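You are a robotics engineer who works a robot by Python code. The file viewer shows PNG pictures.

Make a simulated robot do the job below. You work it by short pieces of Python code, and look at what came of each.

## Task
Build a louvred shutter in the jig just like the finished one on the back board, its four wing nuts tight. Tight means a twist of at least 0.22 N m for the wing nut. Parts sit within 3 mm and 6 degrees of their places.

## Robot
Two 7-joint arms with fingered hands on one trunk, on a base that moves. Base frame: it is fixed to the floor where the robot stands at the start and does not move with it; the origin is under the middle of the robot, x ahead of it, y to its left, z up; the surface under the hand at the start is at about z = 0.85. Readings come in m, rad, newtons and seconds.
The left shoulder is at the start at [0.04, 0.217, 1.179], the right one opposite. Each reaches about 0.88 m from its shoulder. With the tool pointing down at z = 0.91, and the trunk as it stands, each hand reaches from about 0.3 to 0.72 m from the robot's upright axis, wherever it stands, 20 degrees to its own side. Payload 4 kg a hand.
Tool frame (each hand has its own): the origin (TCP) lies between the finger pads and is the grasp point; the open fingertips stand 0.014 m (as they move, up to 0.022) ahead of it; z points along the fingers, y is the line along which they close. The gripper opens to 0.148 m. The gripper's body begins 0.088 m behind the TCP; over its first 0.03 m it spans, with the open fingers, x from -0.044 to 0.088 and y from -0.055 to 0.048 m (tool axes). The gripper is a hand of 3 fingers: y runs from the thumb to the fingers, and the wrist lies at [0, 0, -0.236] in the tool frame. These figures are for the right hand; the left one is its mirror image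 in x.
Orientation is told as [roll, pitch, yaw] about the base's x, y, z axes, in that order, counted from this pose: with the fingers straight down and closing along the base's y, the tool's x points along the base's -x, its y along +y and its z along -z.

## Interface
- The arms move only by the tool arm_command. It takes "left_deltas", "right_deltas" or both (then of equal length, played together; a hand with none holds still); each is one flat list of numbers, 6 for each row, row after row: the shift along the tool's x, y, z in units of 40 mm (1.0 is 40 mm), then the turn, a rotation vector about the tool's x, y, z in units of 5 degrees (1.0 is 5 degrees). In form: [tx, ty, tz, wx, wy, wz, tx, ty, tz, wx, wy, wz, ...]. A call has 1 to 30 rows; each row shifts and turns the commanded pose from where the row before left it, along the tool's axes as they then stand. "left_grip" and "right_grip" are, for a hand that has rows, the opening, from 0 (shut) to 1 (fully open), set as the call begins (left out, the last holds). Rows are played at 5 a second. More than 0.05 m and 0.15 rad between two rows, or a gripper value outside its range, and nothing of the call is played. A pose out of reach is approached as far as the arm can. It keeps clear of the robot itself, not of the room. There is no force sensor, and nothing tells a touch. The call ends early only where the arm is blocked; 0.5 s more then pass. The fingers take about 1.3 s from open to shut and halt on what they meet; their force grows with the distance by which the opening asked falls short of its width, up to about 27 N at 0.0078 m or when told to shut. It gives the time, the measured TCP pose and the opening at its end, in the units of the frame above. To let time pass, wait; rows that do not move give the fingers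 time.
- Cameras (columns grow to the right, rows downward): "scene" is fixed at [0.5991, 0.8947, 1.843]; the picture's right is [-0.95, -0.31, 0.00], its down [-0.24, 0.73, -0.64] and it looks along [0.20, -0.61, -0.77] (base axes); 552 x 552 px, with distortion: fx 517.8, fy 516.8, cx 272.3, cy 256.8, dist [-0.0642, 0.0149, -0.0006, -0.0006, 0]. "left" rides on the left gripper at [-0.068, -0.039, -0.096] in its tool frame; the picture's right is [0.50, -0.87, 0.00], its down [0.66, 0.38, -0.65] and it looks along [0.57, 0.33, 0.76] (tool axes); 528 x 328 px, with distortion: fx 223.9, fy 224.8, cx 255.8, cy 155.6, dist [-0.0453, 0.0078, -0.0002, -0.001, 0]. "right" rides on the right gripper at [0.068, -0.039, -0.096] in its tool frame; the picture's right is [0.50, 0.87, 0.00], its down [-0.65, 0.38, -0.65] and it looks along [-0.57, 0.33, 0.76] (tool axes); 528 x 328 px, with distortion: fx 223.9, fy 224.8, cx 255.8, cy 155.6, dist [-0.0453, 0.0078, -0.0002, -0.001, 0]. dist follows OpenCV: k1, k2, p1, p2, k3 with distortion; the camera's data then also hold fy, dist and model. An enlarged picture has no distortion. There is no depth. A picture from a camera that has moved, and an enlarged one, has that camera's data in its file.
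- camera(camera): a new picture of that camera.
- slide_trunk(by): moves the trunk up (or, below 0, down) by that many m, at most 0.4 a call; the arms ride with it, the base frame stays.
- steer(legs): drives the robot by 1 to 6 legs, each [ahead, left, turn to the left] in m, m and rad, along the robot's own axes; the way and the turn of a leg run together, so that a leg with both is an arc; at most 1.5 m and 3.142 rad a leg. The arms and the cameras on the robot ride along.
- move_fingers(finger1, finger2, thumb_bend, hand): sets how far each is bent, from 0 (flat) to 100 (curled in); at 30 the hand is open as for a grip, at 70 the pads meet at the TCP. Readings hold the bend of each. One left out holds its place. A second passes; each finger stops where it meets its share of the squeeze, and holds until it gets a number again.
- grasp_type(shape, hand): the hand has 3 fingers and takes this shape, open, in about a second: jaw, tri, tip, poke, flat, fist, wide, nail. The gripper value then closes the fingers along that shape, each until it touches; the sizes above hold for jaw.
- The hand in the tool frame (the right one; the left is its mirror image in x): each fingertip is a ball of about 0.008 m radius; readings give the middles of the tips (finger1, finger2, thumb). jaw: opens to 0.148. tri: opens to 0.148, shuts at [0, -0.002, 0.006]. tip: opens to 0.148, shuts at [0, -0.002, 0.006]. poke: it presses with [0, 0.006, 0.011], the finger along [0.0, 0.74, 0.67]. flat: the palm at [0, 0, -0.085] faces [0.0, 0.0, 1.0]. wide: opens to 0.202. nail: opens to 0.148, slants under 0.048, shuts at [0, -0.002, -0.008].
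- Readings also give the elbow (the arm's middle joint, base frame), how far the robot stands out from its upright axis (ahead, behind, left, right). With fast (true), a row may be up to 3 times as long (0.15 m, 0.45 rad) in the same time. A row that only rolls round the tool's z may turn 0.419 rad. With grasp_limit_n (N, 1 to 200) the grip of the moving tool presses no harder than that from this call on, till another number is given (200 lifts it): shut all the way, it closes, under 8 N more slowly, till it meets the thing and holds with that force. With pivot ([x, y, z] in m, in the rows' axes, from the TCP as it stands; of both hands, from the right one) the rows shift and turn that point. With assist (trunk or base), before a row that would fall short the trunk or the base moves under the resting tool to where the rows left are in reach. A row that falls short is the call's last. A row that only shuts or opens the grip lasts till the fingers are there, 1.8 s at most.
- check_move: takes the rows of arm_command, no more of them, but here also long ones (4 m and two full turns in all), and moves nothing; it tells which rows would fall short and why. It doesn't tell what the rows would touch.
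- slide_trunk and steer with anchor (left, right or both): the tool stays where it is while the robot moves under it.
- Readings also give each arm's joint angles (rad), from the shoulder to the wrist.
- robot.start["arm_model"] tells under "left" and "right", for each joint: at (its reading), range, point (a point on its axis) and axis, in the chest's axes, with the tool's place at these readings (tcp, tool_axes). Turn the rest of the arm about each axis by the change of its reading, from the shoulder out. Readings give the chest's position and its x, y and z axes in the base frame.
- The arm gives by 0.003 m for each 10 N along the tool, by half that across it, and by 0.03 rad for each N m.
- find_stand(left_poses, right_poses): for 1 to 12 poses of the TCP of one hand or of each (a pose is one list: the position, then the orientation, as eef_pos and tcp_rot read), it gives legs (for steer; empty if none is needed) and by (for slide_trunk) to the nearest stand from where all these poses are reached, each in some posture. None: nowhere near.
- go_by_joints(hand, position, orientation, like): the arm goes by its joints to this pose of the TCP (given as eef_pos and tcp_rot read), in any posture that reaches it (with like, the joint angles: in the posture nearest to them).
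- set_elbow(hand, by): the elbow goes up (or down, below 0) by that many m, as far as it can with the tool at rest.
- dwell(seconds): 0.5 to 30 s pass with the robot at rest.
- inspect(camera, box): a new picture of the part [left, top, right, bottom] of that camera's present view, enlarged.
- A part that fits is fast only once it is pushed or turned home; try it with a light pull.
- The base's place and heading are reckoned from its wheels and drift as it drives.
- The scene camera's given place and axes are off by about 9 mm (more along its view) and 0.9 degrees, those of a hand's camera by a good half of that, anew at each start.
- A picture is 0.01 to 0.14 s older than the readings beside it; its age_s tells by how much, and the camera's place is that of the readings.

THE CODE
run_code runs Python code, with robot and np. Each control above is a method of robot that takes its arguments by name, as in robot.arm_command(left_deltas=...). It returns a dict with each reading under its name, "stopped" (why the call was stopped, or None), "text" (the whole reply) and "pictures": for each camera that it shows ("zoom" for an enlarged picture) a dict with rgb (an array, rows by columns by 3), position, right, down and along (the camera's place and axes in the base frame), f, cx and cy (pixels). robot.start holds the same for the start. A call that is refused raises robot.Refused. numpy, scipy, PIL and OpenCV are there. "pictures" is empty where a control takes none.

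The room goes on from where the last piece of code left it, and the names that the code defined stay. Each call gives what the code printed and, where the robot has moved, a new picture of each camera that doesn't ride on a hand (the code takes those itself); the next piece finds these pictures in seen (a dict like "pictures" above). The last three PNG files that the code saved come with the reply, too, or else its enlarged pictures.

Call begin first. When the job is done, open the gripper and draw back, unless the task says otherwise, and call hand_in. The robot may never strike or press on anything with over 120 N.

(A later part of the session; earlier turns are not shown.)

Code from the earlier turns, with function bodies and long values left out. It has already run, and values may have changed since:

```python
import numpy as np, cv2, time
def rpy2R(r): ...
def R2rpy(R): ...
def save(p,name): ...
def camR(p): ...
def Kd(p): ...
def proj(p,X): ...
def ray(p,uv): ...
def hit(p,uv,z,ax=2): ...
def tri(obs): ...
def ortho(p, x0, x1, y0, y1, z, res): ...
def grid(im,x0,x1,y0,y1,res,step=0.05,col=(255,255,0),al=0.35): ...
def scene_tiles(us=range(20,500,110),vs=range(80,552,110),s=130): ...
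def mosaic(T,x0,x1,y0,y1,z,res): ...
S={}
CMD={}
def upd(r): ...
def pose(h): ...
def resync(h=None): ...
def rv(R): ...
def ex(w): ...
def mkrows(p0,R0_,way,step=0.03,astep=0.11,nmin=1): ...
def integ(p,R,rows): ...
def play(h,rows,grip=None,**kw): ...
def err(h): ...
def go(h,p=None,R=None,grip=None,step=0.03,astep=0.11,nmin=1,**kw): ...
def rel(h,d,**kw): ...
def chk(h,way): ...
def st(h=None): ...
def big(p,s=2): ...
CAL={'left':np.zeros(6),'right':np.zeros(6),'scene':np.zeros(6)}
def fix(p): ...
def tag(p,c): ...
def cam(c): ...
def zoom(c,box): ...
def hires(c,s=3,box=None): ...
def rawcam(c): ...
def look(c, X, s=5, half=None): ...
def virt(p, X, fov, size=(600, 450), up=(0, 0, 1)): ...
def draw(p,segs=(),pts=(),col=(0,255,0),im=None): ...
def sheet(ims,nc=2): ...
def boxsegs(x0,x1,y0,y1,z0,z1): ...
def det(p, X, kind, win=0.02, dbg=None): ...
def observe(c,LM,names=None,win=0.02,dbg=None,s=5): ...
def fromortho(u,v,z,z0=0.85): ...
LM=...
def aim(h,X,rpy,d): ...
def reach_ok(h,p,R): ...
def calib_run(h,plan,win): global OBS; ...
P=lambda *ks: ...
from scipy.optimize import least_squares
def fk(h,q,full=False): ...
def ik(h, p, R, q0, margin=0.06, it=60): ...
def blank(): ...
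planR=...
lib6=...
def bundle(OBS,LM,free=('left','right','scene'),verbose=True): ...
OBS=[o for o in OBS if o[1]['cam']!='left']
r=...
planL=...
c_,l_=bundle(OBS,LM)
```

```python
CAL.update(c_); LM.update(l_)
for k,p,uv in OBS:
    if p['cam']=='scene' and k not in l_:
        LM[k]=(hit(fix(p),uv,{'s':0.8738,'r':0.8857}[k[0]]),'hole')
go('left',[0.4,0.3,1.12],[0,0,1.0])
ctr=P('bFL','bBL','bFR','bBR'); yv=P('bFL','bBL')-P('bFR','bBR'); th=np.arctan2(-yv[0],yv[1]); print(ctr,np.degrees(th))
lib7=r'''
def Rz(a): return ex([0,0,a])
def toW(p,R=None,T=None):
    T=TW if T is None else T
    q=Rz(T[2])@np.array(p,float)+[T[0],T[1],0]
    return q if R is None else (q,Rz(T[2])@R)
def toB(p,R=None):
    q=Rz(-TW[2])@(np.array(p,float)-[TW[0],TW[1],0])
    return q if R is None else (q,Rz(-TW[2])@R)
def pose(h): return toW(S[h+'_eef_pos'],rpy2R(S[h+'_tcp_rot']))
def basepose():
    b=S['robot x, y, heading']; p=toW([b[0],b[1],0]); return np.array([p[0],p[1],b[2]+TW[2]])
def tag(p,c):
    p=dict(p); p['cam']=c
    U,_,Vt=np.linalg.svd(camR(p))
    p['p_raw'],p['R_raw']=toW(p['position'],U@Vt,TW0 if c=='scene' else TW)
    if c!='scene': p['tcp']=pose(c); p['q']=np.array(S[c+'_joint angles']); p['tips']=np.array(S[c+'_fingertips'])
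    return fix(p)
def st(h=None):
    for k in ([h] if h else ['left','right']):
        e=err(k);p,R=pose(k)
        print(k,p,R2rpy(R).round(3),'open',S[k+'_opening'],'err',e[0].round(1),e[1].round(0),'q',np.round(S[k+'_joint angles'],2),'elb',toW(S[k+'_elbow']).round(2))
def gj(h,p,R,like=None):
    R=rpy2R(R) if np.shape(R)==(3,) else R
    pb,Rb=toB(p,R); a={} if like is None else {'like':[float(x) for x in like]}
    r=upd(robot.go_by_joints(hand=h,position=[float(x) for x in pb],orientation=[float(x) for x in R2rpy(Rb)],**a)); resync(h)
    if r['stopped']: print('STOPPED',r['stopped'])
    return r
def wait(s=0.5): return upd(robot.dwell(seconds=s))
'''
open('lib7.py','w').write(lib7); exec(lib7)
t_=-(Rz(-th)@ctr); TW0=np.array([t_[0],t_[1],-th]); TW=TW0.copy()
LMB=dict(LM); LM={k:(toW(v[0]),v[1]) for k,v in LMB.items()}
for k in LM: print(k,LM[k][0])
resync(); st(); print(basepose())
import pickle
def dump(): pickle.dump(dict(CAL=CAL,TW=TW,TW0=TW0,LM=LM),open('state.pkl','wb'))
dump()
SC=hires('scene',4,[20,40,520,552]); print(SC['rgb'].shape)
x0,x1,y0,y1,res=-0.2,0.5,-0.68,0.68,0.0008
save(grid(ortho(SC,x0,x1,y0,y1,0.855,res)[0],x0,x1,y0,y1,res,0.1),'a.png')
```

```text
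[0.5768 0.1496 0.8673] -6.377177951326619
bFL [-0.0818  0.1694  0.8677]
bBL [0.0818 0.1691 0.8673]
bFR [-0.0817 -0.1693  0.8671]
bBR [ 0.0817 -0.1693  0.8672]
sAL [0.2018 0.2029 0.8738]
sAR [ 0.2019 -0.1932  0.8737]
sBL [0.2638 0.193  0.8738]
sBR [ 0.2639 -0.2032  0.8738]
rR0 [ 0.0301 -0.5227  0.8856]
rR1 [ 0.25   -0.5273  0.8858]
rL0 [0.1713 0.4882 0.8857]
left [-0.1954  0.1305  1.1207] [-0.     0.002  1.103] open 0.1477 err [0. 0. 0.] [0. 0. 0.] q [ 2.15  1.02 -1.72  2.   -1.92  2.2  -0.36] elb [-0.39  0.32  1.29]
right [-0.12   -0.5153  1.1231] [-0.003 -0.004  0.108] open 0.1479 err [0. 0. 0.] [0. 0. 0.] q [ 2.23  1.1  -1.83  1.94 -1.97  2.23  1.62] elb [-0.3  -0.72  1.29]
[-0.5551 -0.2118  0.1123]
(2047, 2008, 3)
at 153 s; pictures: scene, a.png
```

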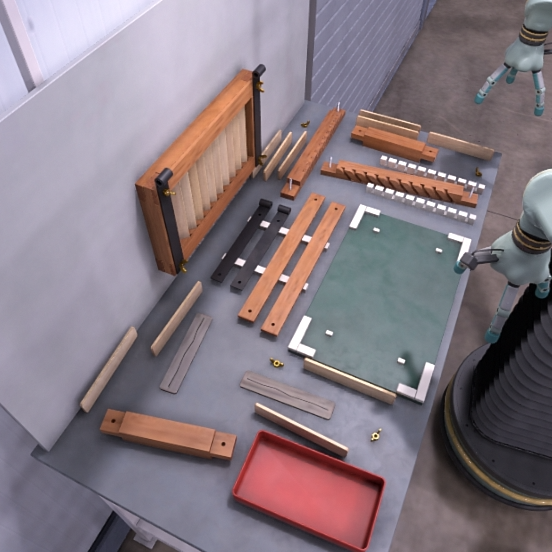

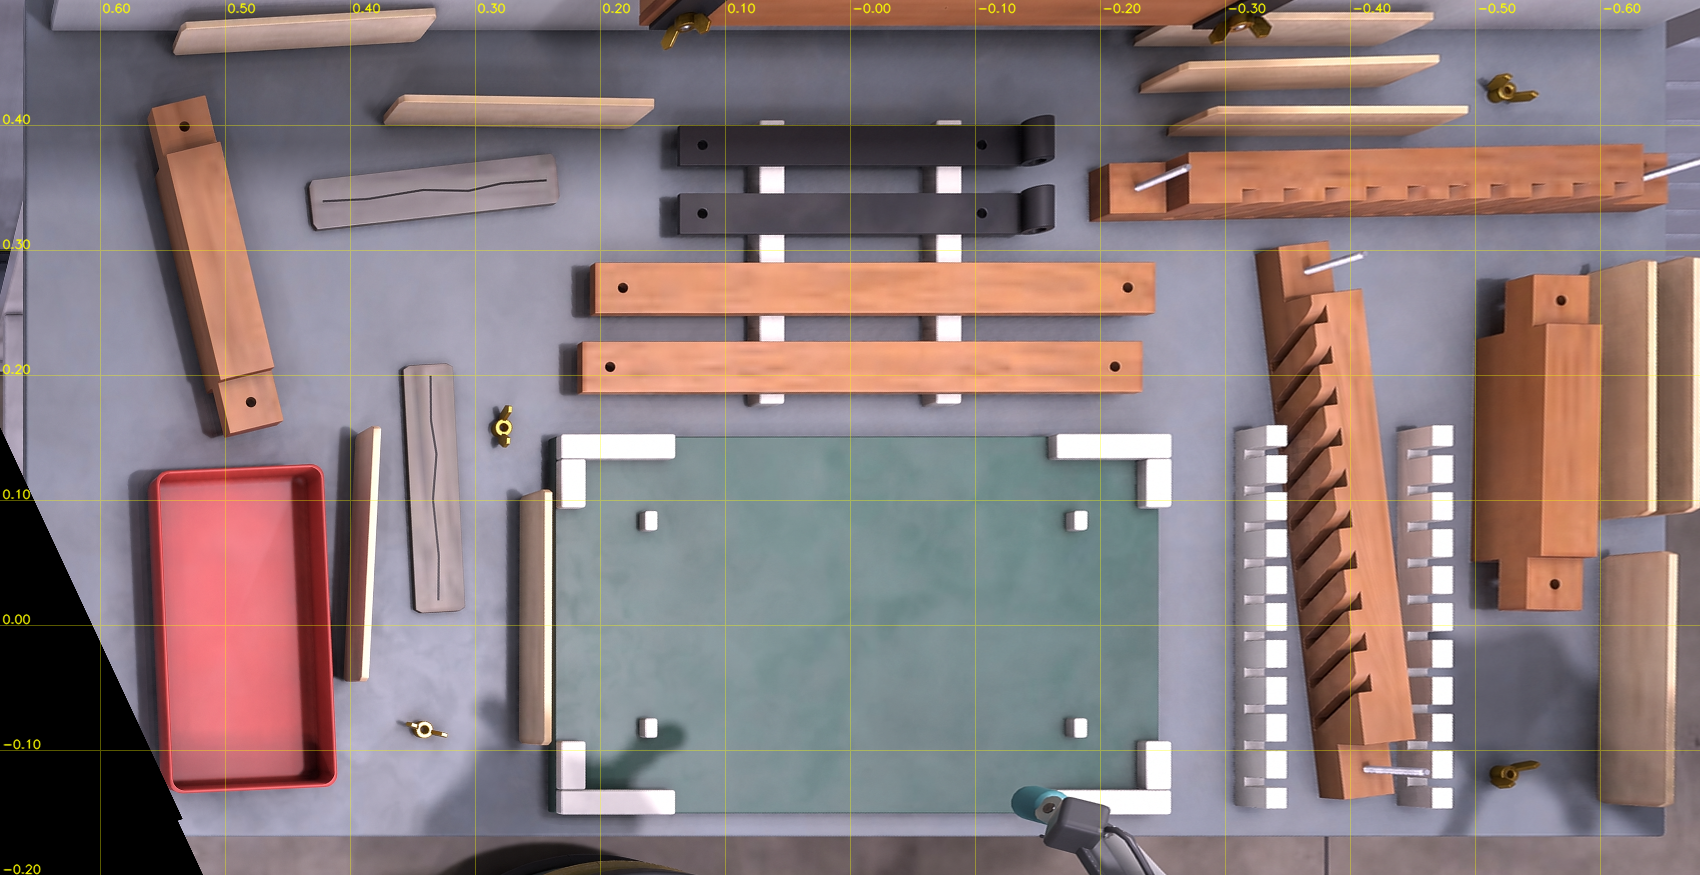

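```python
lib8=r'''
from scipy.spatial import ConvexHull
from scipy.ndimage import map_coordinates
def prism(prof,ax,lo,hi):
    # profile in the two other axes (cyclic order kept ascending), extruded along ax
    o=[i for i in range(3) if i!=ax]
    def P(q,e):
        v=np.zeros(3);v[o[0]],v[o[1]],v[ax]=q[0],q[1],e;return v
    E=[];n=len(prof)
    for i in range(n):
        a,b=prof[i],prof[(i+1)%n]
        E+=[(P(a,lo),P(b,lo)),(P(a,hi),P(b,hi)),(P(a,lo),P(a,hi))]
    return E,np.array([P(q,e) for q in prof for e in(lo,hi)])
def boxv(x0,x1,y0,y1,z0,z1): return np.array([[x,y,z] for x in(x0,x1) for y in(y0,y1) for z in(z0,z1)])
def box(x0,x1,y0,y1,z0,z1):
    E,V=prism([(x0,y0),(x1,y0),(x1,y1),(x0,y1)],2,z0,z1);return E,[V]
def circ(c,r,ax=2,n=12):
    o=[i for i in range(3) if i!=ax];P=np.tile(np.array(c,float),(n+1,1));a=np.linspace(0,2*np.pi,n+1)
    r=r*(1+1/np.cos(np.pi/n))/2
    P[:,o[0]]+=r*np.cos(a);P[:,o[1]]+=r*np.sin(a);return list(zip(P[:-1],P[1:]))
def place(m,p,R):
    E,Sd=m; E=np.array(E)@R.T+p
    return E,[V@R.T+p for V in Sd]
def join(*ms): return np.concatenate([np.array(m[0]).reshape(-1,2,3) for m in ms]),[v for m in ms for v in m[1]]
def visible(o,P,solids,eps=0.0004):
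    vis=np.ones(len(P),bool);D=P-o
    for V in solids:
        eq=ConvexHull(V).equations;n=eq[:,:3];d=eq[:,3]+eps
        den=D@n.T;num=-(n@o+d)
        with np.errstate(divide='ignore',invalid='ignore'): t=num/den
        t0=np.where(den<0,t,-np.inf).max(1);t1=np.where(den>0,t,np.inf).min(1)
        vis&=~((t0<t1)&(t0<1)&(t1>0))
    return vis
def samples(E,ds=0.003):
    L=np.linalg.norm(E[:,1]-E[:,0],axis=1);I=[];T=[]
    for i,l in enumerate(L):
        n=int(min(40,max(1,l//ds)))
        if l<0.0012: continue
        I+=[i]*n;T+=list((np.arange(n)+0.5)/n)
    return np.array(I),np.array(T)
def fingermask(p):
    if 'fm' not in p:
        im=cv2.GaussianBlur(p['rgb'],(0,0),1.0).astype(np.float32);R_,G_,B_=im[...,0],im[...,1],im[...,2]
        m=((G_-R_)/(G_+R_+1)>0.17)&(B_>G_*0.98)&(G_>25)
        m|=im.sum(2)<4
        p['fm']=cv2.dilate(m.astype(np.uint8),np.ones((7,7)))>0
    return p['fm']
def overlay(p,m,occ=(),col=(0,255,0),im=None,sc=1):
    E,Sd=np.array(m[0]),m[1]
    im=(big(p,sc) if sc!=1 else p['rgb'].copy()) if im is None else im
    I,T=samples(E,0.0015);P=E[I,0]+(E[I,1]-E[I,0])*T[:,None]
    v=visible(np.array(p['position']),P,list(Sd)+list(occ));uv=(proj(p,P[v])+0.5)*sc-0.5
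    for u in uv:
        if 0<=u[0]<im.shape[1] and 0<=u[1]<im.shape[0]: cv2.circle(im,(int(u[0]*16),int(u[1]*16)),10,col,-1,cv2.LINE_AA,4)
    return im
def efit(pics,mf,x0,sig,occ=(),rng=(0.005,0.003,0.002,0.001,0.0007),thr=3.0,verbose=True,ds=0.003,pcf=None):
    # mf(x)->(edges,solids); sig: prior sd of each parameter (0 = fixed). pcf(x,i,p)->picture with moved camera
    x0=np.array(x0,float);sig=np.array(sig,float);fr=sig>0;x=x0.copy()
    ims=[cv2.GaussianBlur(p['rgb'].astype(np.float32),(0,0),0.7) for p in pics]
    pc=(lambda x,i,p:p) if pcf is None else pcf
    for rg in rng:
        E,Sd=mf(x);E=np.array(E);I,T=samples(E,ds);M=[]
        P=E[I,0]+(E[I,1]-E[I,0])*T[:,None];D=E[I,1]-E[I,0];D/=np.linalg.norm(D,axis=1,keepdims=True)
        for ip,(p0,im) in enumerate(zip(pics,ims)):
            p=pc(x,ip,p0);o=np.array(p['position']);H,W=im.shape[:2]
            uv=proj(p,P);ok=(uv[:,0]>4)&(uv[:,0]<W-5)&(uv[:,1]>4)&(uv[:,1]<H-5)
            ok[ok]&=visible(o,P[ok],list(Sd)+list(occ))
            j=np.where(ok)[0]
            j=j[~fingermask(p0)[uv[j,1].astype(int),uv[j,0].astype(int)]]
            if len(j)==0: M.append(None);continue
            uv=uv[j];t=proj(p,P[j]+D[j]*1e-4)-uv;t/=np.linalg.norm(t,axis=1,keepdims=True)+1e-12;n=np.c_[-t[:,1],t[:,0]]
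            s=p['f']/((P[j]-o)@np.array(p['along']));rp=np.maximum(rg*s,2.0);K=int(min(80,np.ceil(rp.max())+2))
            k=np.arange(-K,K+0.01,0.5);prof=0
            for a in(-2,-1,0,1,2):
                q=uv[:,None]+n[:,None]*k[None,:,None]+t[:,None]*a
                prof=prof+np.stack([map_coordinates(im[...,c],[q[...,1],q[...,0]],order=1,mode='nearest') for c in range(3)],-1)/5
            g=np.linalg.norm(prof[:,2:]-prof[:,:-2],axis=2);kk=k[1:-1]
            pk=np.zeros_like(g,bool);pk[:,1:-1]=(g[:,1:-1]>=g[:,:-2])&(g[:,1:-1]>g[:,2:])
            sc=np.where(pk&(np.abs(kk)[None]<=rp[:,None])&(g>thr),np.sqrt(g)*np.exp(-0.5*(kk[None]/(0.7*rp[:,None]))**2),0)
            b=sc.argmax(1);ii=np.arange(len(j));good=sc[ii,b]>0;b=np.clip(b,1,g.shape[1]-2)
            g0,g1,g2=g[ii,b-1],g[ii,b],g[ii,b+1];off=kk[b]+0.5*np.clip(0.5*(g0-g2)/(g0-2*g1+g2-1e-9),-0.5,0.5)
            w=np.clip(g1/15,0.3,1)
            M.append((j[good],(uv+n*off[:,None])[good],n[good],s[good],w[good],len(j)))
        def rs(y,parts=False):
            z=x0.copy();z[fr]=x0[fr]+y*sig[fr];E=np.array(mf(z)[0]);P=E[I,0]+(E[I,1]-E[I,0])*T[:,None];r=[]
            for ip,(p,m) in enumerate(zip(pics,M)):
                if m is None: r.append(np.zeros(0));continue
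                e=((proj(pc(z,ip,p),P[m[0]])-m[1])*m[2]).sum(1)/m[3]
                if parts: r.append(e);continue
                c=max(rg*0.25,0.0002)
                r.append(np.sign(e)*np.sqrt(np.log1p((e/c)**2))*c/0.0006*m[4])
            return r if parts else np.concatenate(r+[y])
        so=least_squares(rs,(x-x0)[fr]/sig[fr],diff_step=None,max_nfev=15,jac='2-point',x_scale=1.0)
        x=x0.copy();x[fr]+=so.x*sig[fr]
    sd=np.zeros(len(x));sd[fr]=np.sqrt(np.diag(np.linalg.pinv(so.jac.T@so.jac)))*sig[fr]
    rr=rs(so.x,True)
    info=[(0,0) if m is None else (m[5],int((np.abs(r)<0.0004).sum())) for m,r in zip(M,rr)]
    if verbose: print('fit',x.round(4),'sd*1e3',(sd*1e3).round(1),'pts,inl',info)
    efit.info=info;efit.sd=sd
    return x
def crop(p,X,m=15):
    uv=proj(p,np.array(X).reshape(-1,3));H,W=p['rgb'].shape[:2];uv=uv[uv[:,0]>-9000]
    x0,y0=np.maximum(uv.min(0)-m,0).astype(int);x1,y1=np.minimum(uv.max(0)+m,[W,H]).astype(int)
    q={k:v for k,v in p.items() if k!='fm'};q['rgb']=np.ascontiguousarray(p['rgb'][y0:y1,x0:x1]);q['cx']=p['cx']-x0;q['cy']=p['cy']-y0
    return q
def plane(p,o,ux,uy,w,h,res):
    # rectified view of a plane: centre o, picture right ux, picture up uy
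    u=np.arange(-w/2,w/2,res);v=np.arange(h/2,-h/2,-res)
    X=np.array(o,float)+u[None,:,None]*np.array(ux,float)+v[:,None,None]*np.array(uy,float)
    uv=proj(p,X).astype(np.float32);return cv2.remap(p['rgb'],uv[...,0],uv[...,1],cv2.INTER_CUBIC)
def ticks(im,w,h,res,step=0.01,u0=0,v0=0,al=0.3,lab=2):
    o=im.copy();H,W=im.shape[:2]
    us=np.arange(np.ceil((u0-w/2)/step),(u0+w/2)/step).astype(int);vs=np.arange(np.ceil((v0-h/2)/step),(v0+h/2)/step).astype(int)
    for i in us: c=int(round((i*step-u0+w/2)/res));cv2.line(o,(c,0),(c,H),(255,255,0),1)
    for i in vs: r=int(round((v0+h/2-i*step)/res));cv2.line(o,(0,r),(W,r),(255,255,0),1)
    o=cv2.addWeighted(o,al,im,1-al,0)
    for i in us[us%lab==0]: cv2.putText(o,'%d'%round(i*step*1000),(int((i*step-u0+w/2)/res)+1,10),0,0.35,(255,255,0),1,cv2.LINE_AA)
    for i in vs[vs%lab==0]: cv2.putText(o,'%d'%round(i*step*1000),(1,int((v0+h/2-i*step)/res)-1),0,0.35,(255,255,0),1,cv2.LINE_AA)
    return o
'''
open('lib8.py','w').write(lib8); exec(lib8)
# view of the near stile's grooved face with the right hand (camera looking toward -Y), and a top view
go('right',[-0.05,-0.3,1.08],[0,0,1.5]); 
p_,R_=aim('right',[0.03,-0.34,0.88],[0,0,-2.1+2*np.pi],0.27); print(p_,chk('right',[(CMD['right'][0],[0,0,3]),(p_,R_)]))
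go('right',None,[0,0,3]); go('right',p_,R_); wait(); st('right')
A1=hires('right',3); save(virt(A1,[0.05,-0.36,0.87],0.5,(1300,650)),'a.png')
```

```text
[ 0.0304 -0.2444  0.9903] every row is in reach
right fingertips at the last pose, as now bent (base frame): [[0.654, -0.064, 0.981], [0.569, -0.178, 0.982], [0.513, -0.047, 0.982]]
right [ 0.0296 -0.2447  0.988 ] [-0.003 -0.002 -2.097] open 0.1479 err [-0.9 -0.3 -2.3] [-0.  4.  3.] q [ 1.85  0.3  -1.93  1.31 -1.73  1.66 -2.08] elb [-0.14 -0.47  1.27]
at 162 s; pictures: scene, a.png
```

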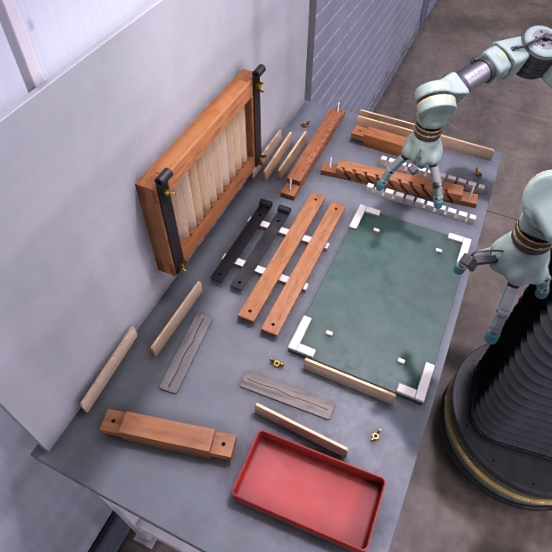

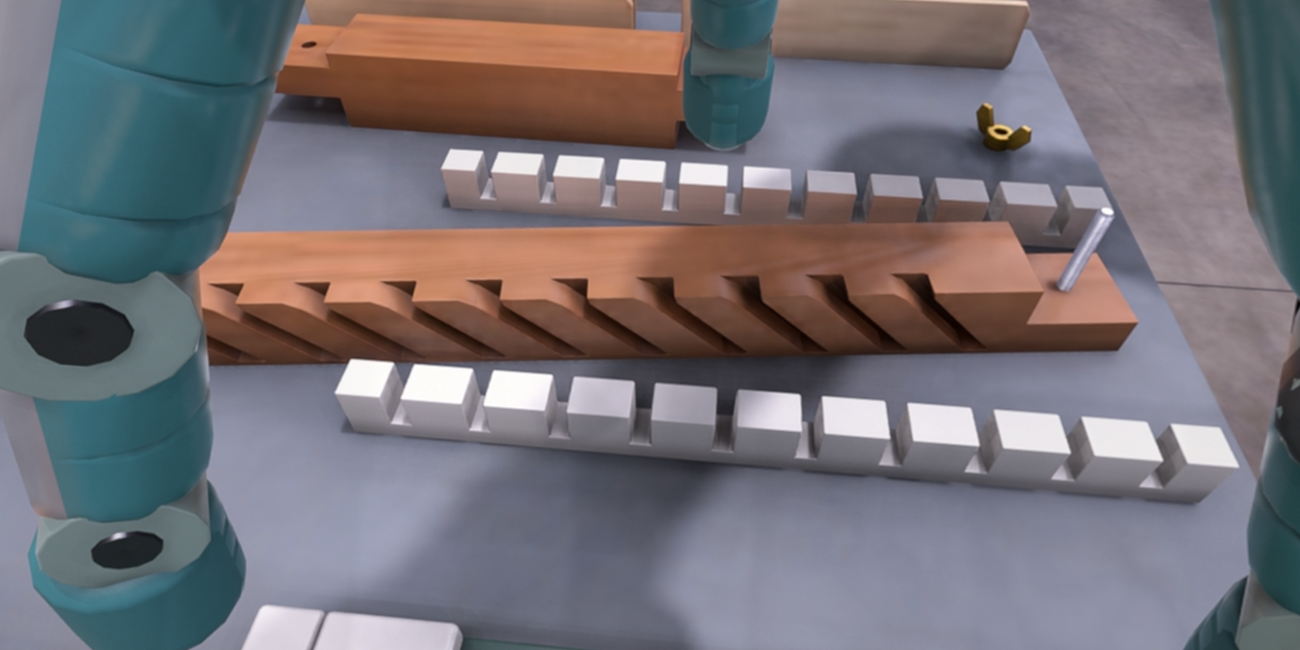

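```python
V1=virt(A1,[0.05,-0.36,0.87],0.5,(1300,650))
def mapuv(u,v): return proj(SC,np.array([0.5-v*0.0008,0.68-u*0.0008,0.855]))
for n,a,b in [('tip',(1106,212),(1428,772)),('studbase',(1066,288),(1366,769)),('lapN',(1137,323),(1349,798)),('lapF',(1097,254),(1393,793)),('botN',(1118,349),(1322,797)),('topN',(1039,292),(1366,745)),('topF',(1008,223),(1416,738)),('railtopN',(678,74),(1541,556)),('railbotN',(672,146),(1472,561)),('railtopN2',(326,56),(1545,323)),('slat bot',(1008,68),(1600,804)),('slat top',(1025,2),(1668,805))]:
    print(n,*tri([(V1,a),(SC,mapuv(*b))]))
```

```text
tip [-0.1144 -0.3977  0.9077] [0.0, 0.0]
studbase [-0.1144 -0.3952  0.8704] [0.0003, 0.0003]
lapN [-0.1369 -0.3796  0.8707] [0.0009, 0.0009]
lapF [-0.1333 -0.4178  0.8695] [0.0006, 0.0006]
botN [-0.1378 -0.3804  0.8528] [0.0002, 0.0002]
topN [-0.0948 -0.3784  0.8839] [0.0002, 0.0002]
topF [-0.0893 -0.4123  0.8882] [0.0, 0.0]
railtopN [ 0.0498 -0.4929  0.9004] [0.0003, 0.0003]
railbotN [ 0.0504 -0.4831  0.8666] [0.0005, 0.0005]
railtopN2 [ 0.2305 -0.5078  0.8917] [0.0002, 0.0002]
slat bot [-0.1434 -0.6045  0.852 ] [0.0002, 0.0002]
slat top [-0.1403 -0.606   0.8904] [0.0013, 0.0013]
at 162 s; pictures: none, as the robot has not moved
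```

```python
go('right',[-0.05,-0.35,1.06],[0,0,2.6]); go('right',None,[0,0,1.0])
p_,R_=aim('right',[-0.03,-0.46,0.87],[0,0,-0.45],0.3); go('right',p_,R_); wait(); A2=hires('right',3)
p_,R_=aim('right',[0.07,-0.47,0.87],[0,0,0.6],0.3); print(p_,chk('right',[(p_,R_)])); go('right',p_,R_); wait(); A3=hires('right',3)
ZT=0.851
def PR(x): return np.array(x[:3]),Rz(x[3])
def stile_m(L=0.44,Wd=0.04,H=0.036,ll=0.044,lh=0.018,sy=0.198,sh=0.057,sr=0.003):
    a=L/2;b=a-ll
    E,_=prism([(-a,0),(a,0),(a,lh),(b,lh),(b,H),(-b,H),(-b,lh),(-a,lh)],0,-Wd/2,Wd/2)
    for s in(-1,1): E+=circ([0,s*sy,sh],sr,n=8)
    return np.array(E),[boxv(-Wd/2,Wd/2,-a,a,0,lh),boxv(-Wd/2,Wd/2,-b,b,0,H)]
def rail_m(L=0.26,Wd=0.044,H=0.042,tl=0.04,t0=0.018,t1=0.036,hy=0.11,hr=0.004):
    a=L/2;b=a-tl
    E,_=prism([(-b,0),(b,0),(b,t0),(a,t0),(a,t1),(b,t1),(b,H),(-b,H),(-b,t1),(-a,t1),(-a,t0),(-b,t0)],0,-Wd/2,Wd/2)
    for s in(-1,1): E+=circ([0,s*hy,t1],hr)
    return np.array(E),[boxv(-Wd/2,Wd/2,-a,a,t0,t1),boxv(-Wd/2,Wd/2,-b,b,0,H)]
def slat_m(L=0.2,Hh=0.04,t=0.006,c=0.003):
    a=L/2
    E,V=prism([(-a+c,0),(a-c,0),(a,c),(a,Hh-c),(a-c,Hh),(-a+c,Hh),(-a,Hh-c),(-a,c)],0,-t/2,t/2)
    return np.array(E),[V]
pics=[SC,A1,A2,A3]
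mf=lambda x:place(rail_m(*x[4:]),*PR(x))
xr=efit(pics,mf,[0.14,-0.525,ZT,-np.pi/2-0.021,0.26,0.044,0.042,0.04,0.018,0.035,0.11,0.004],[.003,.003,.003,.02,.005,.005,.005,.005,.005,.003,.001,.001])
def show(pics,m,occ=(),w=650,nc=2,name='a.png',mg=15,pts=None):
    ims=[]
    for p in pics:
        c=crop(p,np.array(m[0]).reshape(-1,3) if pts is None else pts,mg)
        if c['rgb'].size==0: continue
        s=min(w/c['rgb'].shape[1],0.75*w/c['rgb'].shape[0],3)
        ims.append(overlay(c,m,occ,sc=s))
    save(sheet(ims,nc),name)
show(pics,mf(xr))
mf2=lambda x:place(stile_m(*x[4:]),*PR(x))
xs=efit(pics,mf2,[0.082,-0.373,ZT,-np.pi/2+0.118,0.44,0.04,0.035,0.044,0.018,0.198,0.057],[.003,.003,.003,.02,.005,.005,.005,.005,.005,.001,.003])
show(pics,mf2(xs),name='b.png')
```

```text
[ 0.0203 -0.574   1.003 ] every row is in reach
right fingertips at the last pose, as now bent (base frame): [[0.451, -0.42, 0.993], [0.576, -0.353, 0.992], [0.572, -0.495, 0.992]]
fit [ 0.1402 -0.5258  0.8502 -1.5923  0.2599  0.0434  0.0428  0.0404  0.0179  0.0349  0.1101  0.0036] sd*1e3 [0.1 0.  0.1 0.5 0.2 0.1 0.1 0.1 0.2 0.1 0.2 0.1] pts,inl [(347, 310), (275, 40), (334, 223), (337, 139)]
fit [ 0.0825 -0.3749  0.8497 -1.4522  0.4396  0.0398  0.0355  0.0441  0.0174  0.1986  0.0569] sd*1e3 [0.1 0.1 0.2 0.3 0.2 0.1 0.2 0.1 0.2 0.3 0.3] pts,inl [(272, 219), (232, 16), (290, 245), (234, 26)]
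at 177 s; pictures: scene, a.png, b.png
```

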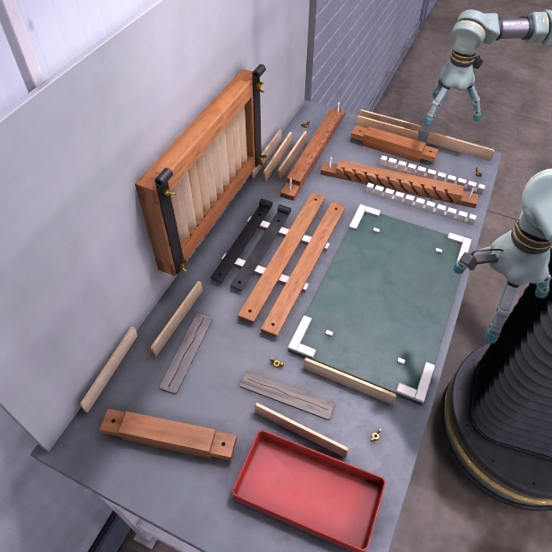

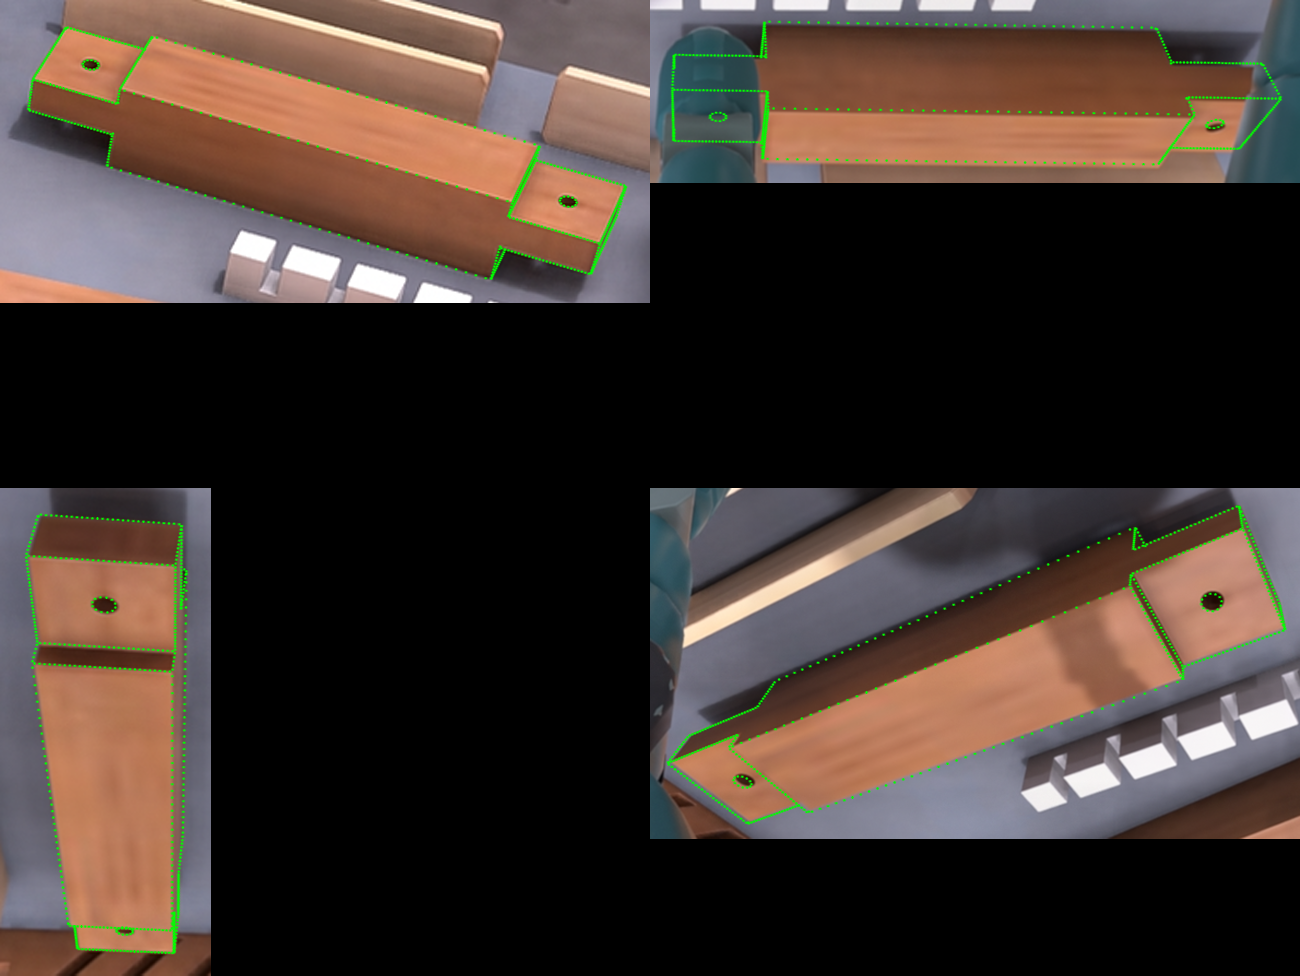

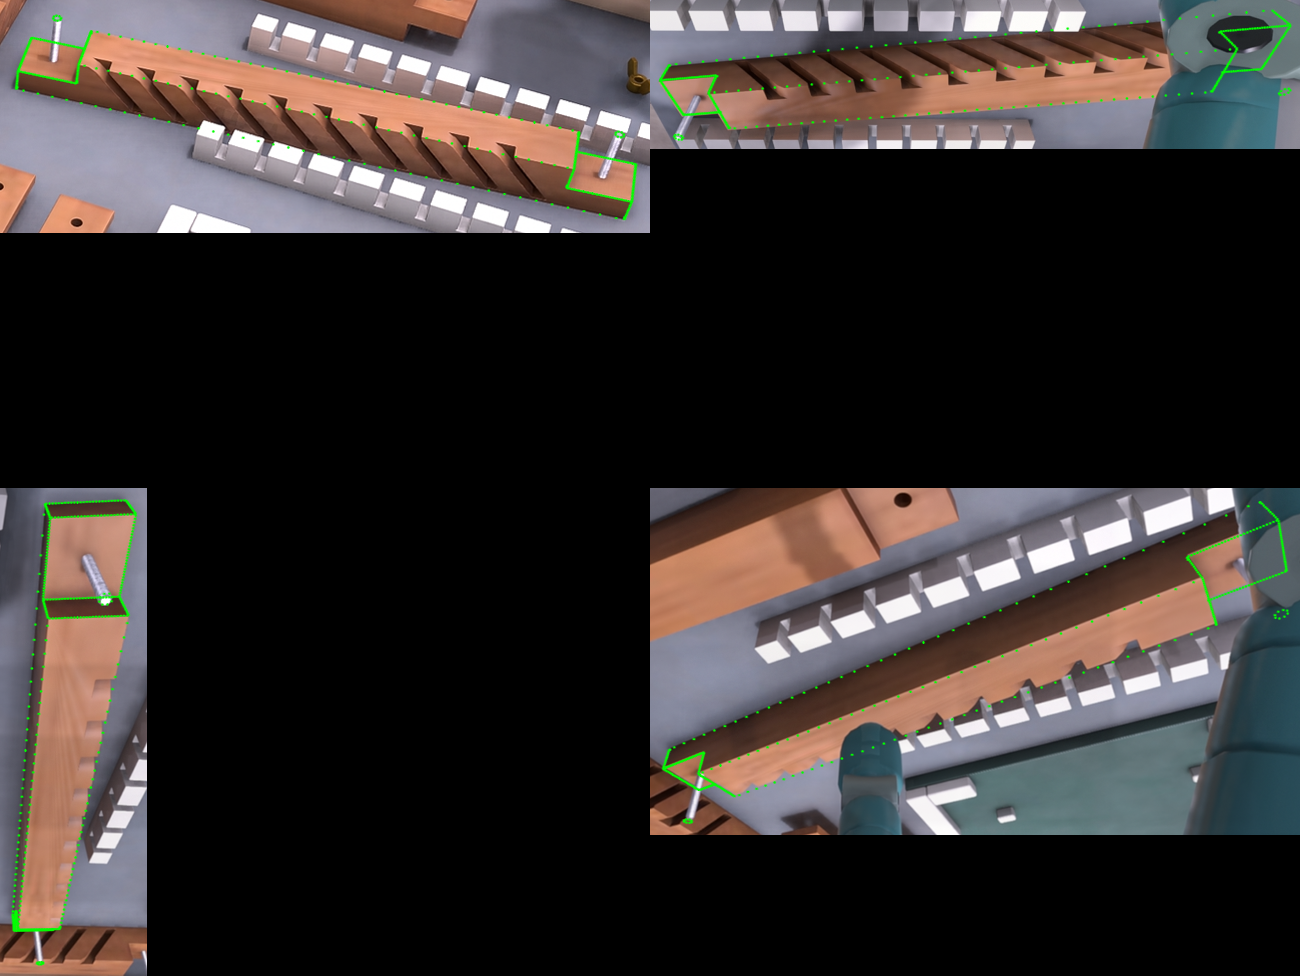

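```python
lib9=r'''
def moved(p,d):
    # camera moved by d: shift (W) and turn (W) about the camera
    q=dict(p);q['position']=np.array(p['position'])+d[:3];R=ex(d[3:])@camR(p);q['right'],q['down'],q['along']=R.T;return q
def efit2(pics,mf,x0,sig,cs=(0.001,0.003),verbose=True,**kw):
    n=len(x0);idx=[i for i,p in enumerate(pics) if p['cam']!='scene']
    pcf=lambda x,i,p: moved(p,x[n+6*idx.index(i):n+6*idx.index(i)+6]) if i in idx else p
    x=efit(pics,lambda x:mf(x[:n]),np.r_[x0,np.zeros(6*len(idx))],np.r_[sig,([cs[0]]*3+[cs[1]]*3)*len(idx)],pcf=pcf,verbose=False,**kw)
    if verbose: print('fit',x[:n].round(4),'sd',(efit.sd[:n]*1e3).round(1),efit.info,'cams',(x[n:]*1e3).round(1).reshape(-1,6).tolist())
    return x[:n],[pcf(x,i,p) for i,p in enumerate(pics)]
'''
open('lib9.py','w').write(lib9); exec(lib9)
mf=lambda x:join(place(rail_m(*x[4:12]),*PR(x)),place(stile_m(*x[16:]),*PR(x[12:])))
x,pc=efit2(pics,mf,np.r_[xr,xs],[.003,.003,.003,.02]+[.002]*8+[.003,.003,.003,.02]+[.002]*7,rng=(0.003,0.002,0.001,0.0007))
xr,xs=x[:12],x[12:]
p0,R_=PR(xs)
face=p0+R_@np.array([-0.02,0,0])
print(R_)
ims=[]
for pp,yc in((pc[1],-0.13),(pc[1],-0.02),(pc[0],0.13)):
    ims.append(ticks(plane(pp,face+R_[:,1]*yc+[0,0,0.022],R_[:,1],[0,0,1],0.12,0.05,0.0001),0.12,0.05,0.0001,0.005,yc,0.022,al=0.2))
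save(sheet(ims,1),'a.png')
```

```text
fit [ 0.1403 -0.5256  0.85   -1.5921  0.2597  0.0429  0.0432  0.0404  0.018   0.0352  0.11    0.0037  0.0824 -0.3748  0.8499 -1.452   0.4399  0.0399  0.0353
  0.0442  0.0173  0.1993  0.0565] sd [0.1 0.5 0.4 0.5 0.2 0.1 0.1 0.1 0.1 0.1 0.2 0.1 0.1 0.5 0.4 0.4 0.3 0.1 0.1 0.1 0.1 0.4 0.3] [(621, 555), (508, 374), (626, 543), (573, 511)] cams [[0.5, -0.3, -1.0, 1.9, -0.4, -0.1], [-0.3, -0.2, 0.7, -0.6, 0.9, 0.3], [0.4, -0.1, 1.3, 0.5, -0.1, -0.4]]
[[ 0.1185  0.993   0.    ]
 [-0.993   0.1185 -0.    ]
 [-0.      0.      1.    ]]
at 177 s; pictures: a.png
```

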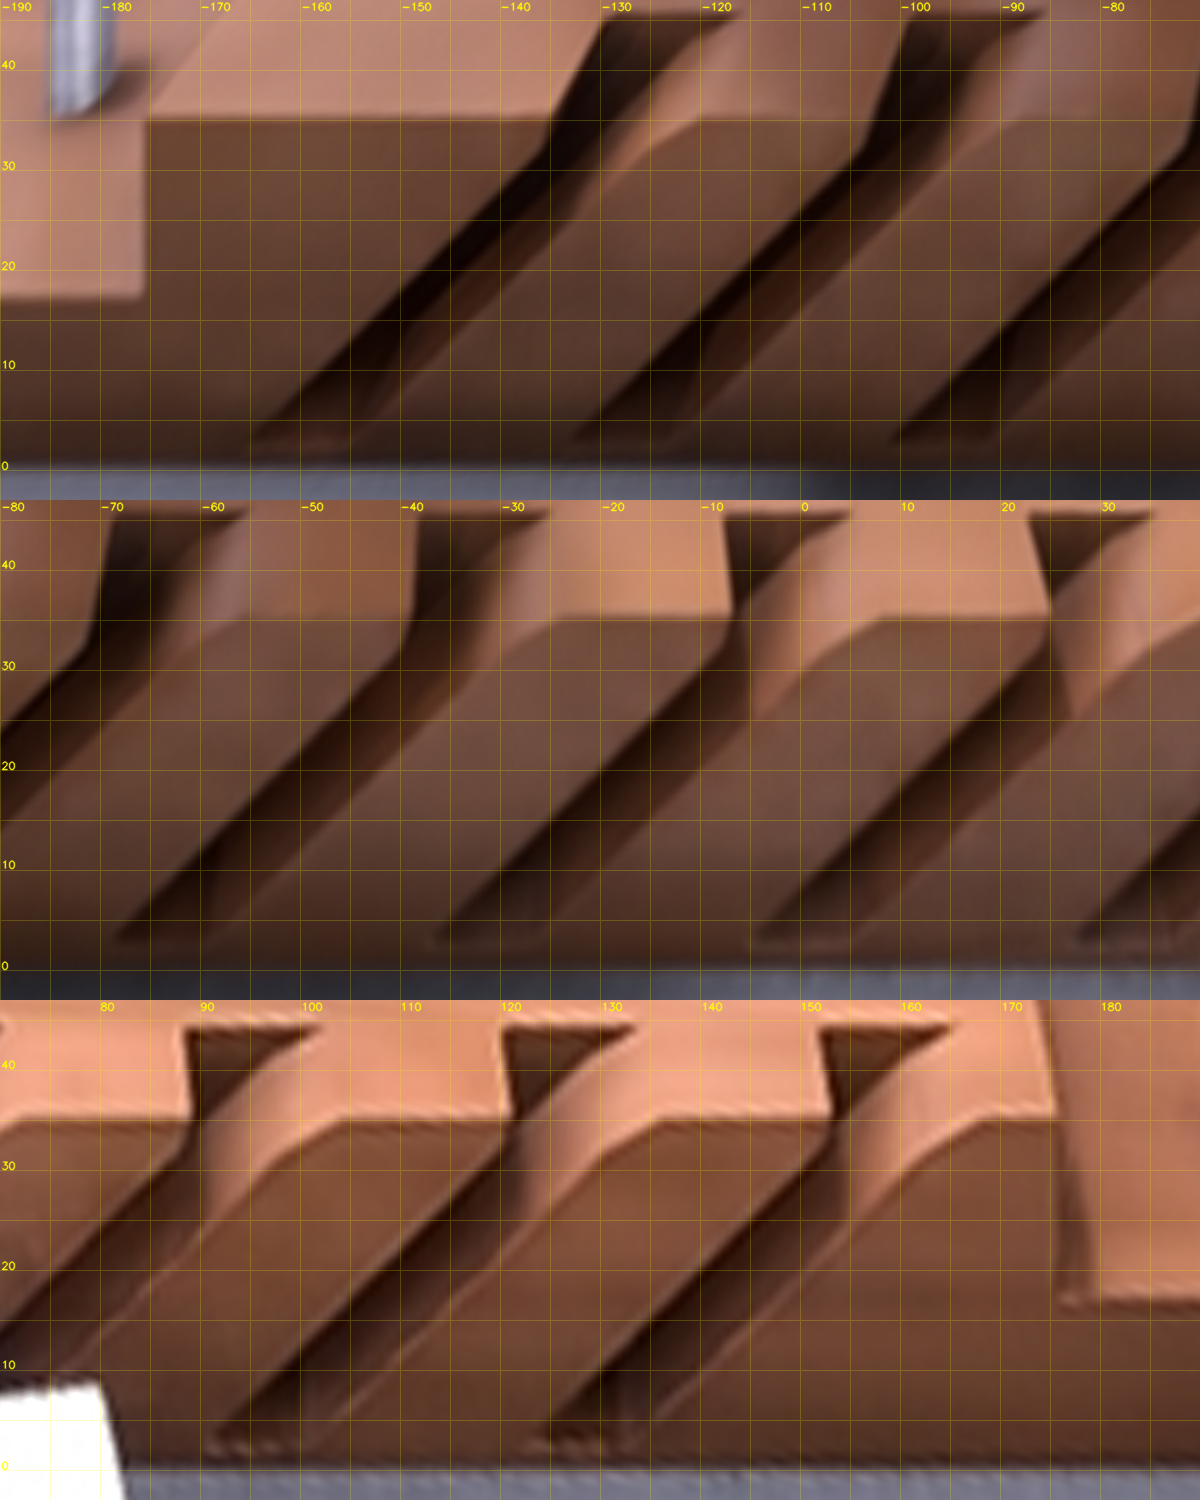

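```python
ZT=0.85
def m2w(u,v): return np.array([0.5-v*0.0008,0.68-u*0.0008,0.855])
def bot(u,v): return hit(SC,proj(SC,m2w(u,v)),ZT)
def top(u,v,h=0.04): return hit(SC,proj(SC,m2w(u,v)),ZT+h)
def seed(a,b):
    c=(a+b)/2;d=b-a;return [c[0],c[1],ZT,np.arctan2(-d[0],d[1])]
ends={'L1':((547,492),(548,742)),'L2':((377,428),(364,680)),'L3':((400,97),(653,101)),'L4':((184,24),(435,10)),
 'R1':((1673,552),(1669,804)),'R2':((1653,262),(1651,514)),'R3':((1700,258),(1696,510)),'B1':((1208,108),(1468,107)),'B2':((1183,64),(1439,57)),'B3':((1178,18),(1433,14))}
SL={}
x0=seed(top(*ends['R1'][0]),top(*ends['R1'][1]))
x,pp=efit2([SC,pc[1],pc[2],pc[3]],lambda x:place(slat_m(*x[4:]),*PR(x)),np.r_[x0,0.2,0.04,0.006,0.003],[.004,.004,0,.03,.003,.003,.001,.002],cs=(0.0005,0.001))
x0=seed(top(*ends['L2'][0]),top(*ends['L2'][1]))
x=efit([SC],lambda x:place(slat_m(*x[4:]),*PR(x)),np.r_[x0,0.2,0.04,0.006,0.003],[.004,.004,0,.03,.003,.003,.001,.002],ds=0.001)
for k,(a,b) in ends.items():
    x0=seed(top(*a),top(*b))
    SL[k]=efit([SC],lambda x:place(slat_m(),*PR(x)),x0,[.004,.004,0,.03],verbose=False); print(k,SL[k],efit.info)
xsB=efit([SC],lambda x:place(stile_m(H=0.0355,lh=0.0175),*PR(x)),seed(top(1668,164,0.0175)*[1,1,0]+[0,0,0],top(1107,180,0.0175)*[1,1,0]),[.004,.004,0,.03],rng=(0.01,0.005,0.003,0.002,0.001))
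a,b=top(184,126,0.0352),top(251,402,0.0352)
xrL=efit([SC],lambda x:place(rail_m(0.26,0.043,0.0432,0.0404,0.018,0.0352,0.11,0.0037),*PR(x)),seed(a,b),[.004,.004,0,.03])
m=join(*[place(slat_m(),*PR(SL[k])) for k in SL],place(stile_m(H=0.0355,lh=0.0175),*PR(xsB)),place(rail_m(0.26,0.043,0.0432,0.0404,0.018,0.0352,0.11,0.0037),*PR(xrL)))
c1=crop(SC,[[0.3,-0.2,0.85],[0.48,-0.2,0.9],[0.48,-0.66,0.92],[0.3,-0.66,0.85]]); c2=crop(SC,[[0.38,0.15,0.85],[0.48,0.15,0.9],[0.48,0.58,0.9],[0.15,0.58,0.85]])
save(sheet([overlay(c1,m,sc=1.3),overlay(c2,m)],2),'a.png')
```

```text
fit [-0.0434 -0.6078  0.85    1.5572  0.1985  0.0394  0.006   0.0025] sd [0.2 0.2 0.  1.2 0.3 0.1 0.1 0.3] [(166, 125), (142, 112), (143, 101), (78, 72)] cams [[-0.0, -0.0, 0.1, -0.3, 0.0, -0.1], [-0.0, 0.3, 0.1, 0.3, -0.2, 0.1], [0.2, 0.2, 0.1, 0.2, -0.2, 0.2]]
fit [0.0541 0.3962 0.85   1.5213 0.1983 0.0392 0.0056 0.003 ] sd*1e3 [0.1 0.1 0.  1.  0.2 0.4 0.1 0.3] pts,inl [(273, 248)]
L1 [0.0058 0.2599 0.85   1.5691] [(158, 109)]
L2 [0.0549 0.3963 0.85   1.5226] [(165, 130)]
L3 [0.4033 0.2739 0.85   3.1256] [(169, 107)]
L4 [ 0.4667  0.4427  0.85   -3.0792] [(166, 94)]
R1 [-0.0428 -0.6071  0.85    1.5544] [(166, 120)]
R2 [ 0.1823 -0.5923  0.85    1.5697] [(170, 99)]
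R3 [ 0.1865 -0.6269  0.85    1.5667] [(168, 108)]
B1 [ 0.3961 -0.3521  0.85   -3.1394] [(165, 101)]
B2 [ 0.433  -0.3306  0.85   -3.1128] [(167, 98)]
B3 [ 0.4684 -0.3261  0.85   -3.1388] [(171, 76)]
fit [ 0.3486 -0.4154  0.85    0.0185] sd*1e3 [0.1 0.1 0.  0.4] pts,inl [(295, 262)]
fit [0.2786 0.5139 0.85   1.807 ] sd*1e3 [0.1 0.1 0.  0.7] pts,inl [(340, 299)]
at 177 s; pictures: a.png
```

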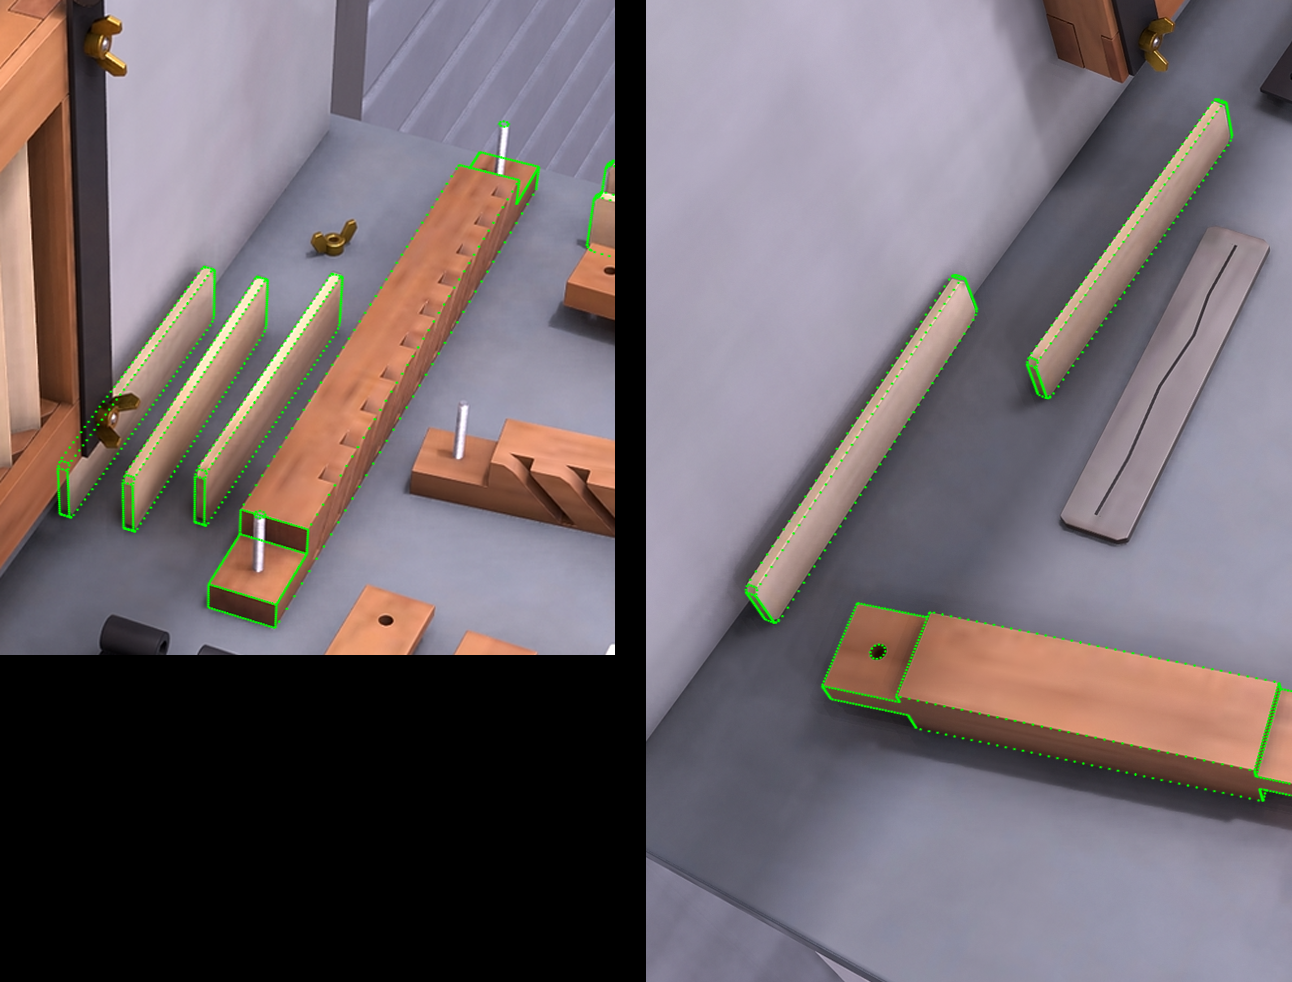

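```python
def slat_m(L=0.1985,Hh=0.0393,t=0.006,c=0.0028):
    a=L/2
    E,V=prism([(-a+c,0),(a-c,0),(a,c),(a,Hh-c),(a-c,Hh),(-a+c,Hh),(-a,Hh-c),(-a,c)],0,-t/2,t/2)
    return np.array(E),[V]
STILE=stile_m(0.44,0.04,0.0355,0.044,0.0175,0.198,0.0567,0.0027)
RAIL=rail_m(0.26,0.043,0.0432,0.0404,0.018,0.0352,0.11,0.0037)
SLAT=slat_m()
for k in SL: SL[k]=efit([SC],lambda x:place(SLAT,*PR(x)),SL[k],[.004,.004,0,.03],verbose=False,rng=(0.002,0.001,0.0007)); print(k,SL[k],efit.info)
def jig_m(zb,zt,xi,xo,yi,yo,y1,x2,sx,sy,sw,sl,zs):
    ms=[]
    for a in(-1,1):
        for b in(-1,1):
            f=lambda x0,x1,y0,y1,z0,z1:box(min(a*x0,a*x1),max(a*x0,a*x1),min(b*y0,b*y1),max(b*y0,b*y1),z0,z1)
            ms+=[f(xi,xo,y1,yo,zb,zt),f(x2,xi,yi,yo,zb,zt),f(sx-sw/2,sx+sw/2,sy-sl/2,sy+sl/2,zb,zs)]
    return join(*ms)
xj,pj=efit2([SC,pc[1],pc[3]],lambda x:jig_m(*x),[0.862,0.873,0.131,0.149,0.221,0.239,0.149,0.094,0.0817,0.1693,0.014,0.01,0.871],[.003]*13,cs=(0.0005,0.002),rng=(0.003,0.002,0.001,0.0007))
def strip_m(L=0.44,Wd=0.04,t=0.008,hy=0.198,hr=0.004):
    E,V=box(-Wd/2,Wd/2,-L/2,L/2,0,t)
    for s in(-1,1): E+=circ([0,s*hy,t],hr)
    return np.array(E),V
xsa=efit([SC],lambda x:place(strip_m(*x[4:]),[x[0],x[1],x[2]-x[6]],Rz(x[3])),[0.2018,0.005,0.8738,0,0.44,0.04,0.008,0.198,0.004],[.002,.002,0.0003,.01,.003,.002,.002,.001,.001],rng=(0.003,0.002,0.001,0.0007),ds=0.002)
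def hinge_m(Wd=0.032,t=0.004,a=0.128,b=0.16,hy=0.11,hr=0.004,ky=0.15,kr=0.01,kz=0.01):
    # knuckle toward -y
    E,V=box(-Wd/2,Wd/2,-ky,a,0,t)
    for s in(-1,1): E+=circ([0,s*hy,t],hr)
    for s in(-1,1): E+=circ([s*Wd/2,-ky,kz],kr,0,16)
    an=np.linspace(0,2*np.pi,17)[:-1]
    V=V+[np.array([[s*Wd/2,-ky+kr*np.cos(q),kz+kr*np.sin(q)] for q in an for s in(-1,1)])]
    return np.array(E),V
h0,h1=top(702,213,0.02),top(982,213,0.02); print(h0,h1,top(702,145,0.02),top(982,145,0.02))
xh=efit([SC],lambda x:place(hinge_m(*x[4:]),[x[0],x[1],x[2]-x[5]],Rz(x[3])),np.r_[(h0+h1)/2,0,0.032,0.004,0.128,0.16,0.11,0.004,0.148,0.01,0.01],[.002,.002,0.002,.01,.003,.002,.003,0,0,.001,.005,.002,.003],rng=(0.004,0.003,0.002,0.001,0.0007),ds=0.002,thr=1.5)
m=join(jig_m(*xj),place(strip_m(*xsa[4:]),[xsa[0],xsa[1],xsa[2]-xsa[6]],Rz(xsa[3])),place(hinge_m(*xh[4:]),[xh[0],xh[1],xh[2]-xh[5]],Rz(xh[3])))
c1=crop(SC,[[0.05,0.26,0.85],[0.42,0.15,0.87],[0.42,-0.25,0.87],[0.05,-0.26,0.85]])
save(overlay(c1,m,sc=1.3),'a.png')
# model, rectified on its front face
im=plane(SC,[0.436,0,1.1],[0,-1,0],[0,0,1],0.6,0.42,0.0006); save(ticks(im,0.6,0.42,0.0006,0.02,0,1.1,al=0.15),'b.png')
print(hit(SC,proj(SC,m2w(600,29)),ZT),hit(SC,proj(SC,m2w(1500,29)),ZT),hit(SC,proj(SC,m2w(100,29)),ZT))
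```

```text
L1 [0.0046 0.2595 0.85   1.5687] [(158, 141)]
L2 [0.054  0.3961 0.85   1.5214] [(165, 155)]
L3 [0.4037 0.2745 0.85   3.1265] [(169, 150)]
L4 [ 0.4667  0.4432  0.85   -3.0849] [(169, 138)]
R1 [-0.0434 -0.6079  0.85    1.558 ] [(166, 128)]
R2 [ 0.1822 -0.5933  0.85    1.5699] [(170, 119)]
R3 [ 0.1857 -0.6279  0.85    1.5665] [(170, 112)]
B1 [ 0.3964 -0.3539  0.85   -3.1389] [(170, 117)]
B2 [ 0.4334 -0.3314  0.85   -3.1133] [(167, 136)]
B3 [ 0.4689 -0.3271  0.85   -3.1424] [(169, 100)]
fit [0.8639 0.8711 0.1307 0.1497 0.2209 0.24   0.1503 0.0921 0.0817 0.1691 0.0151 0.0097 0.871 ] sd [0.1 0.1 0.1 0.1 0.1 0.1 0.2 0.1 0.1 0.1 0.2 0.2 0.2] [(802, 638), (195, 164), (447, 249)] cams [[-0.2, 0.4, 0.5, 1.0, 1.2, 0.1], [-0.0, 0.5, 0.3, 0.9, 0.4, 0.4]]
fit [0.2019 0.0049 0.8738 0.0006 0.4396 0.0393 0.0075 0.1981 0.0039] sd*1e3 [0.1 0.3 0.3 0.4 0.3 0.1 0.4 0.2 0.1] pts,inl [(211, 186)]
[0.3238 0.1281 0.87  ] [ 0.3238 -0.0926  0.87  ] [0.3773 0.1281 0.87  ] [ 0.3773 -0.0926  0.87  ]
fit [0.3238 0.018  0.8701 0.0007 0.0318 0.0001 0.1278 0.16   0.11   0.0038 0.1478 0.0098 0.0071] sd*1e3 [0.5 0.9 1.2 0.7 0.1 0.2 0.3 0.  0.  0.2 0.7 0.4 0.6] pts,inl [(238, 218)]
[0.4795 0.1972 0.85  ] [ 0.4795 -0.5264  0.85  ] [0.4795 0.5992 0.85  ]
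at 177 s; pictures: a.png, b.png
```

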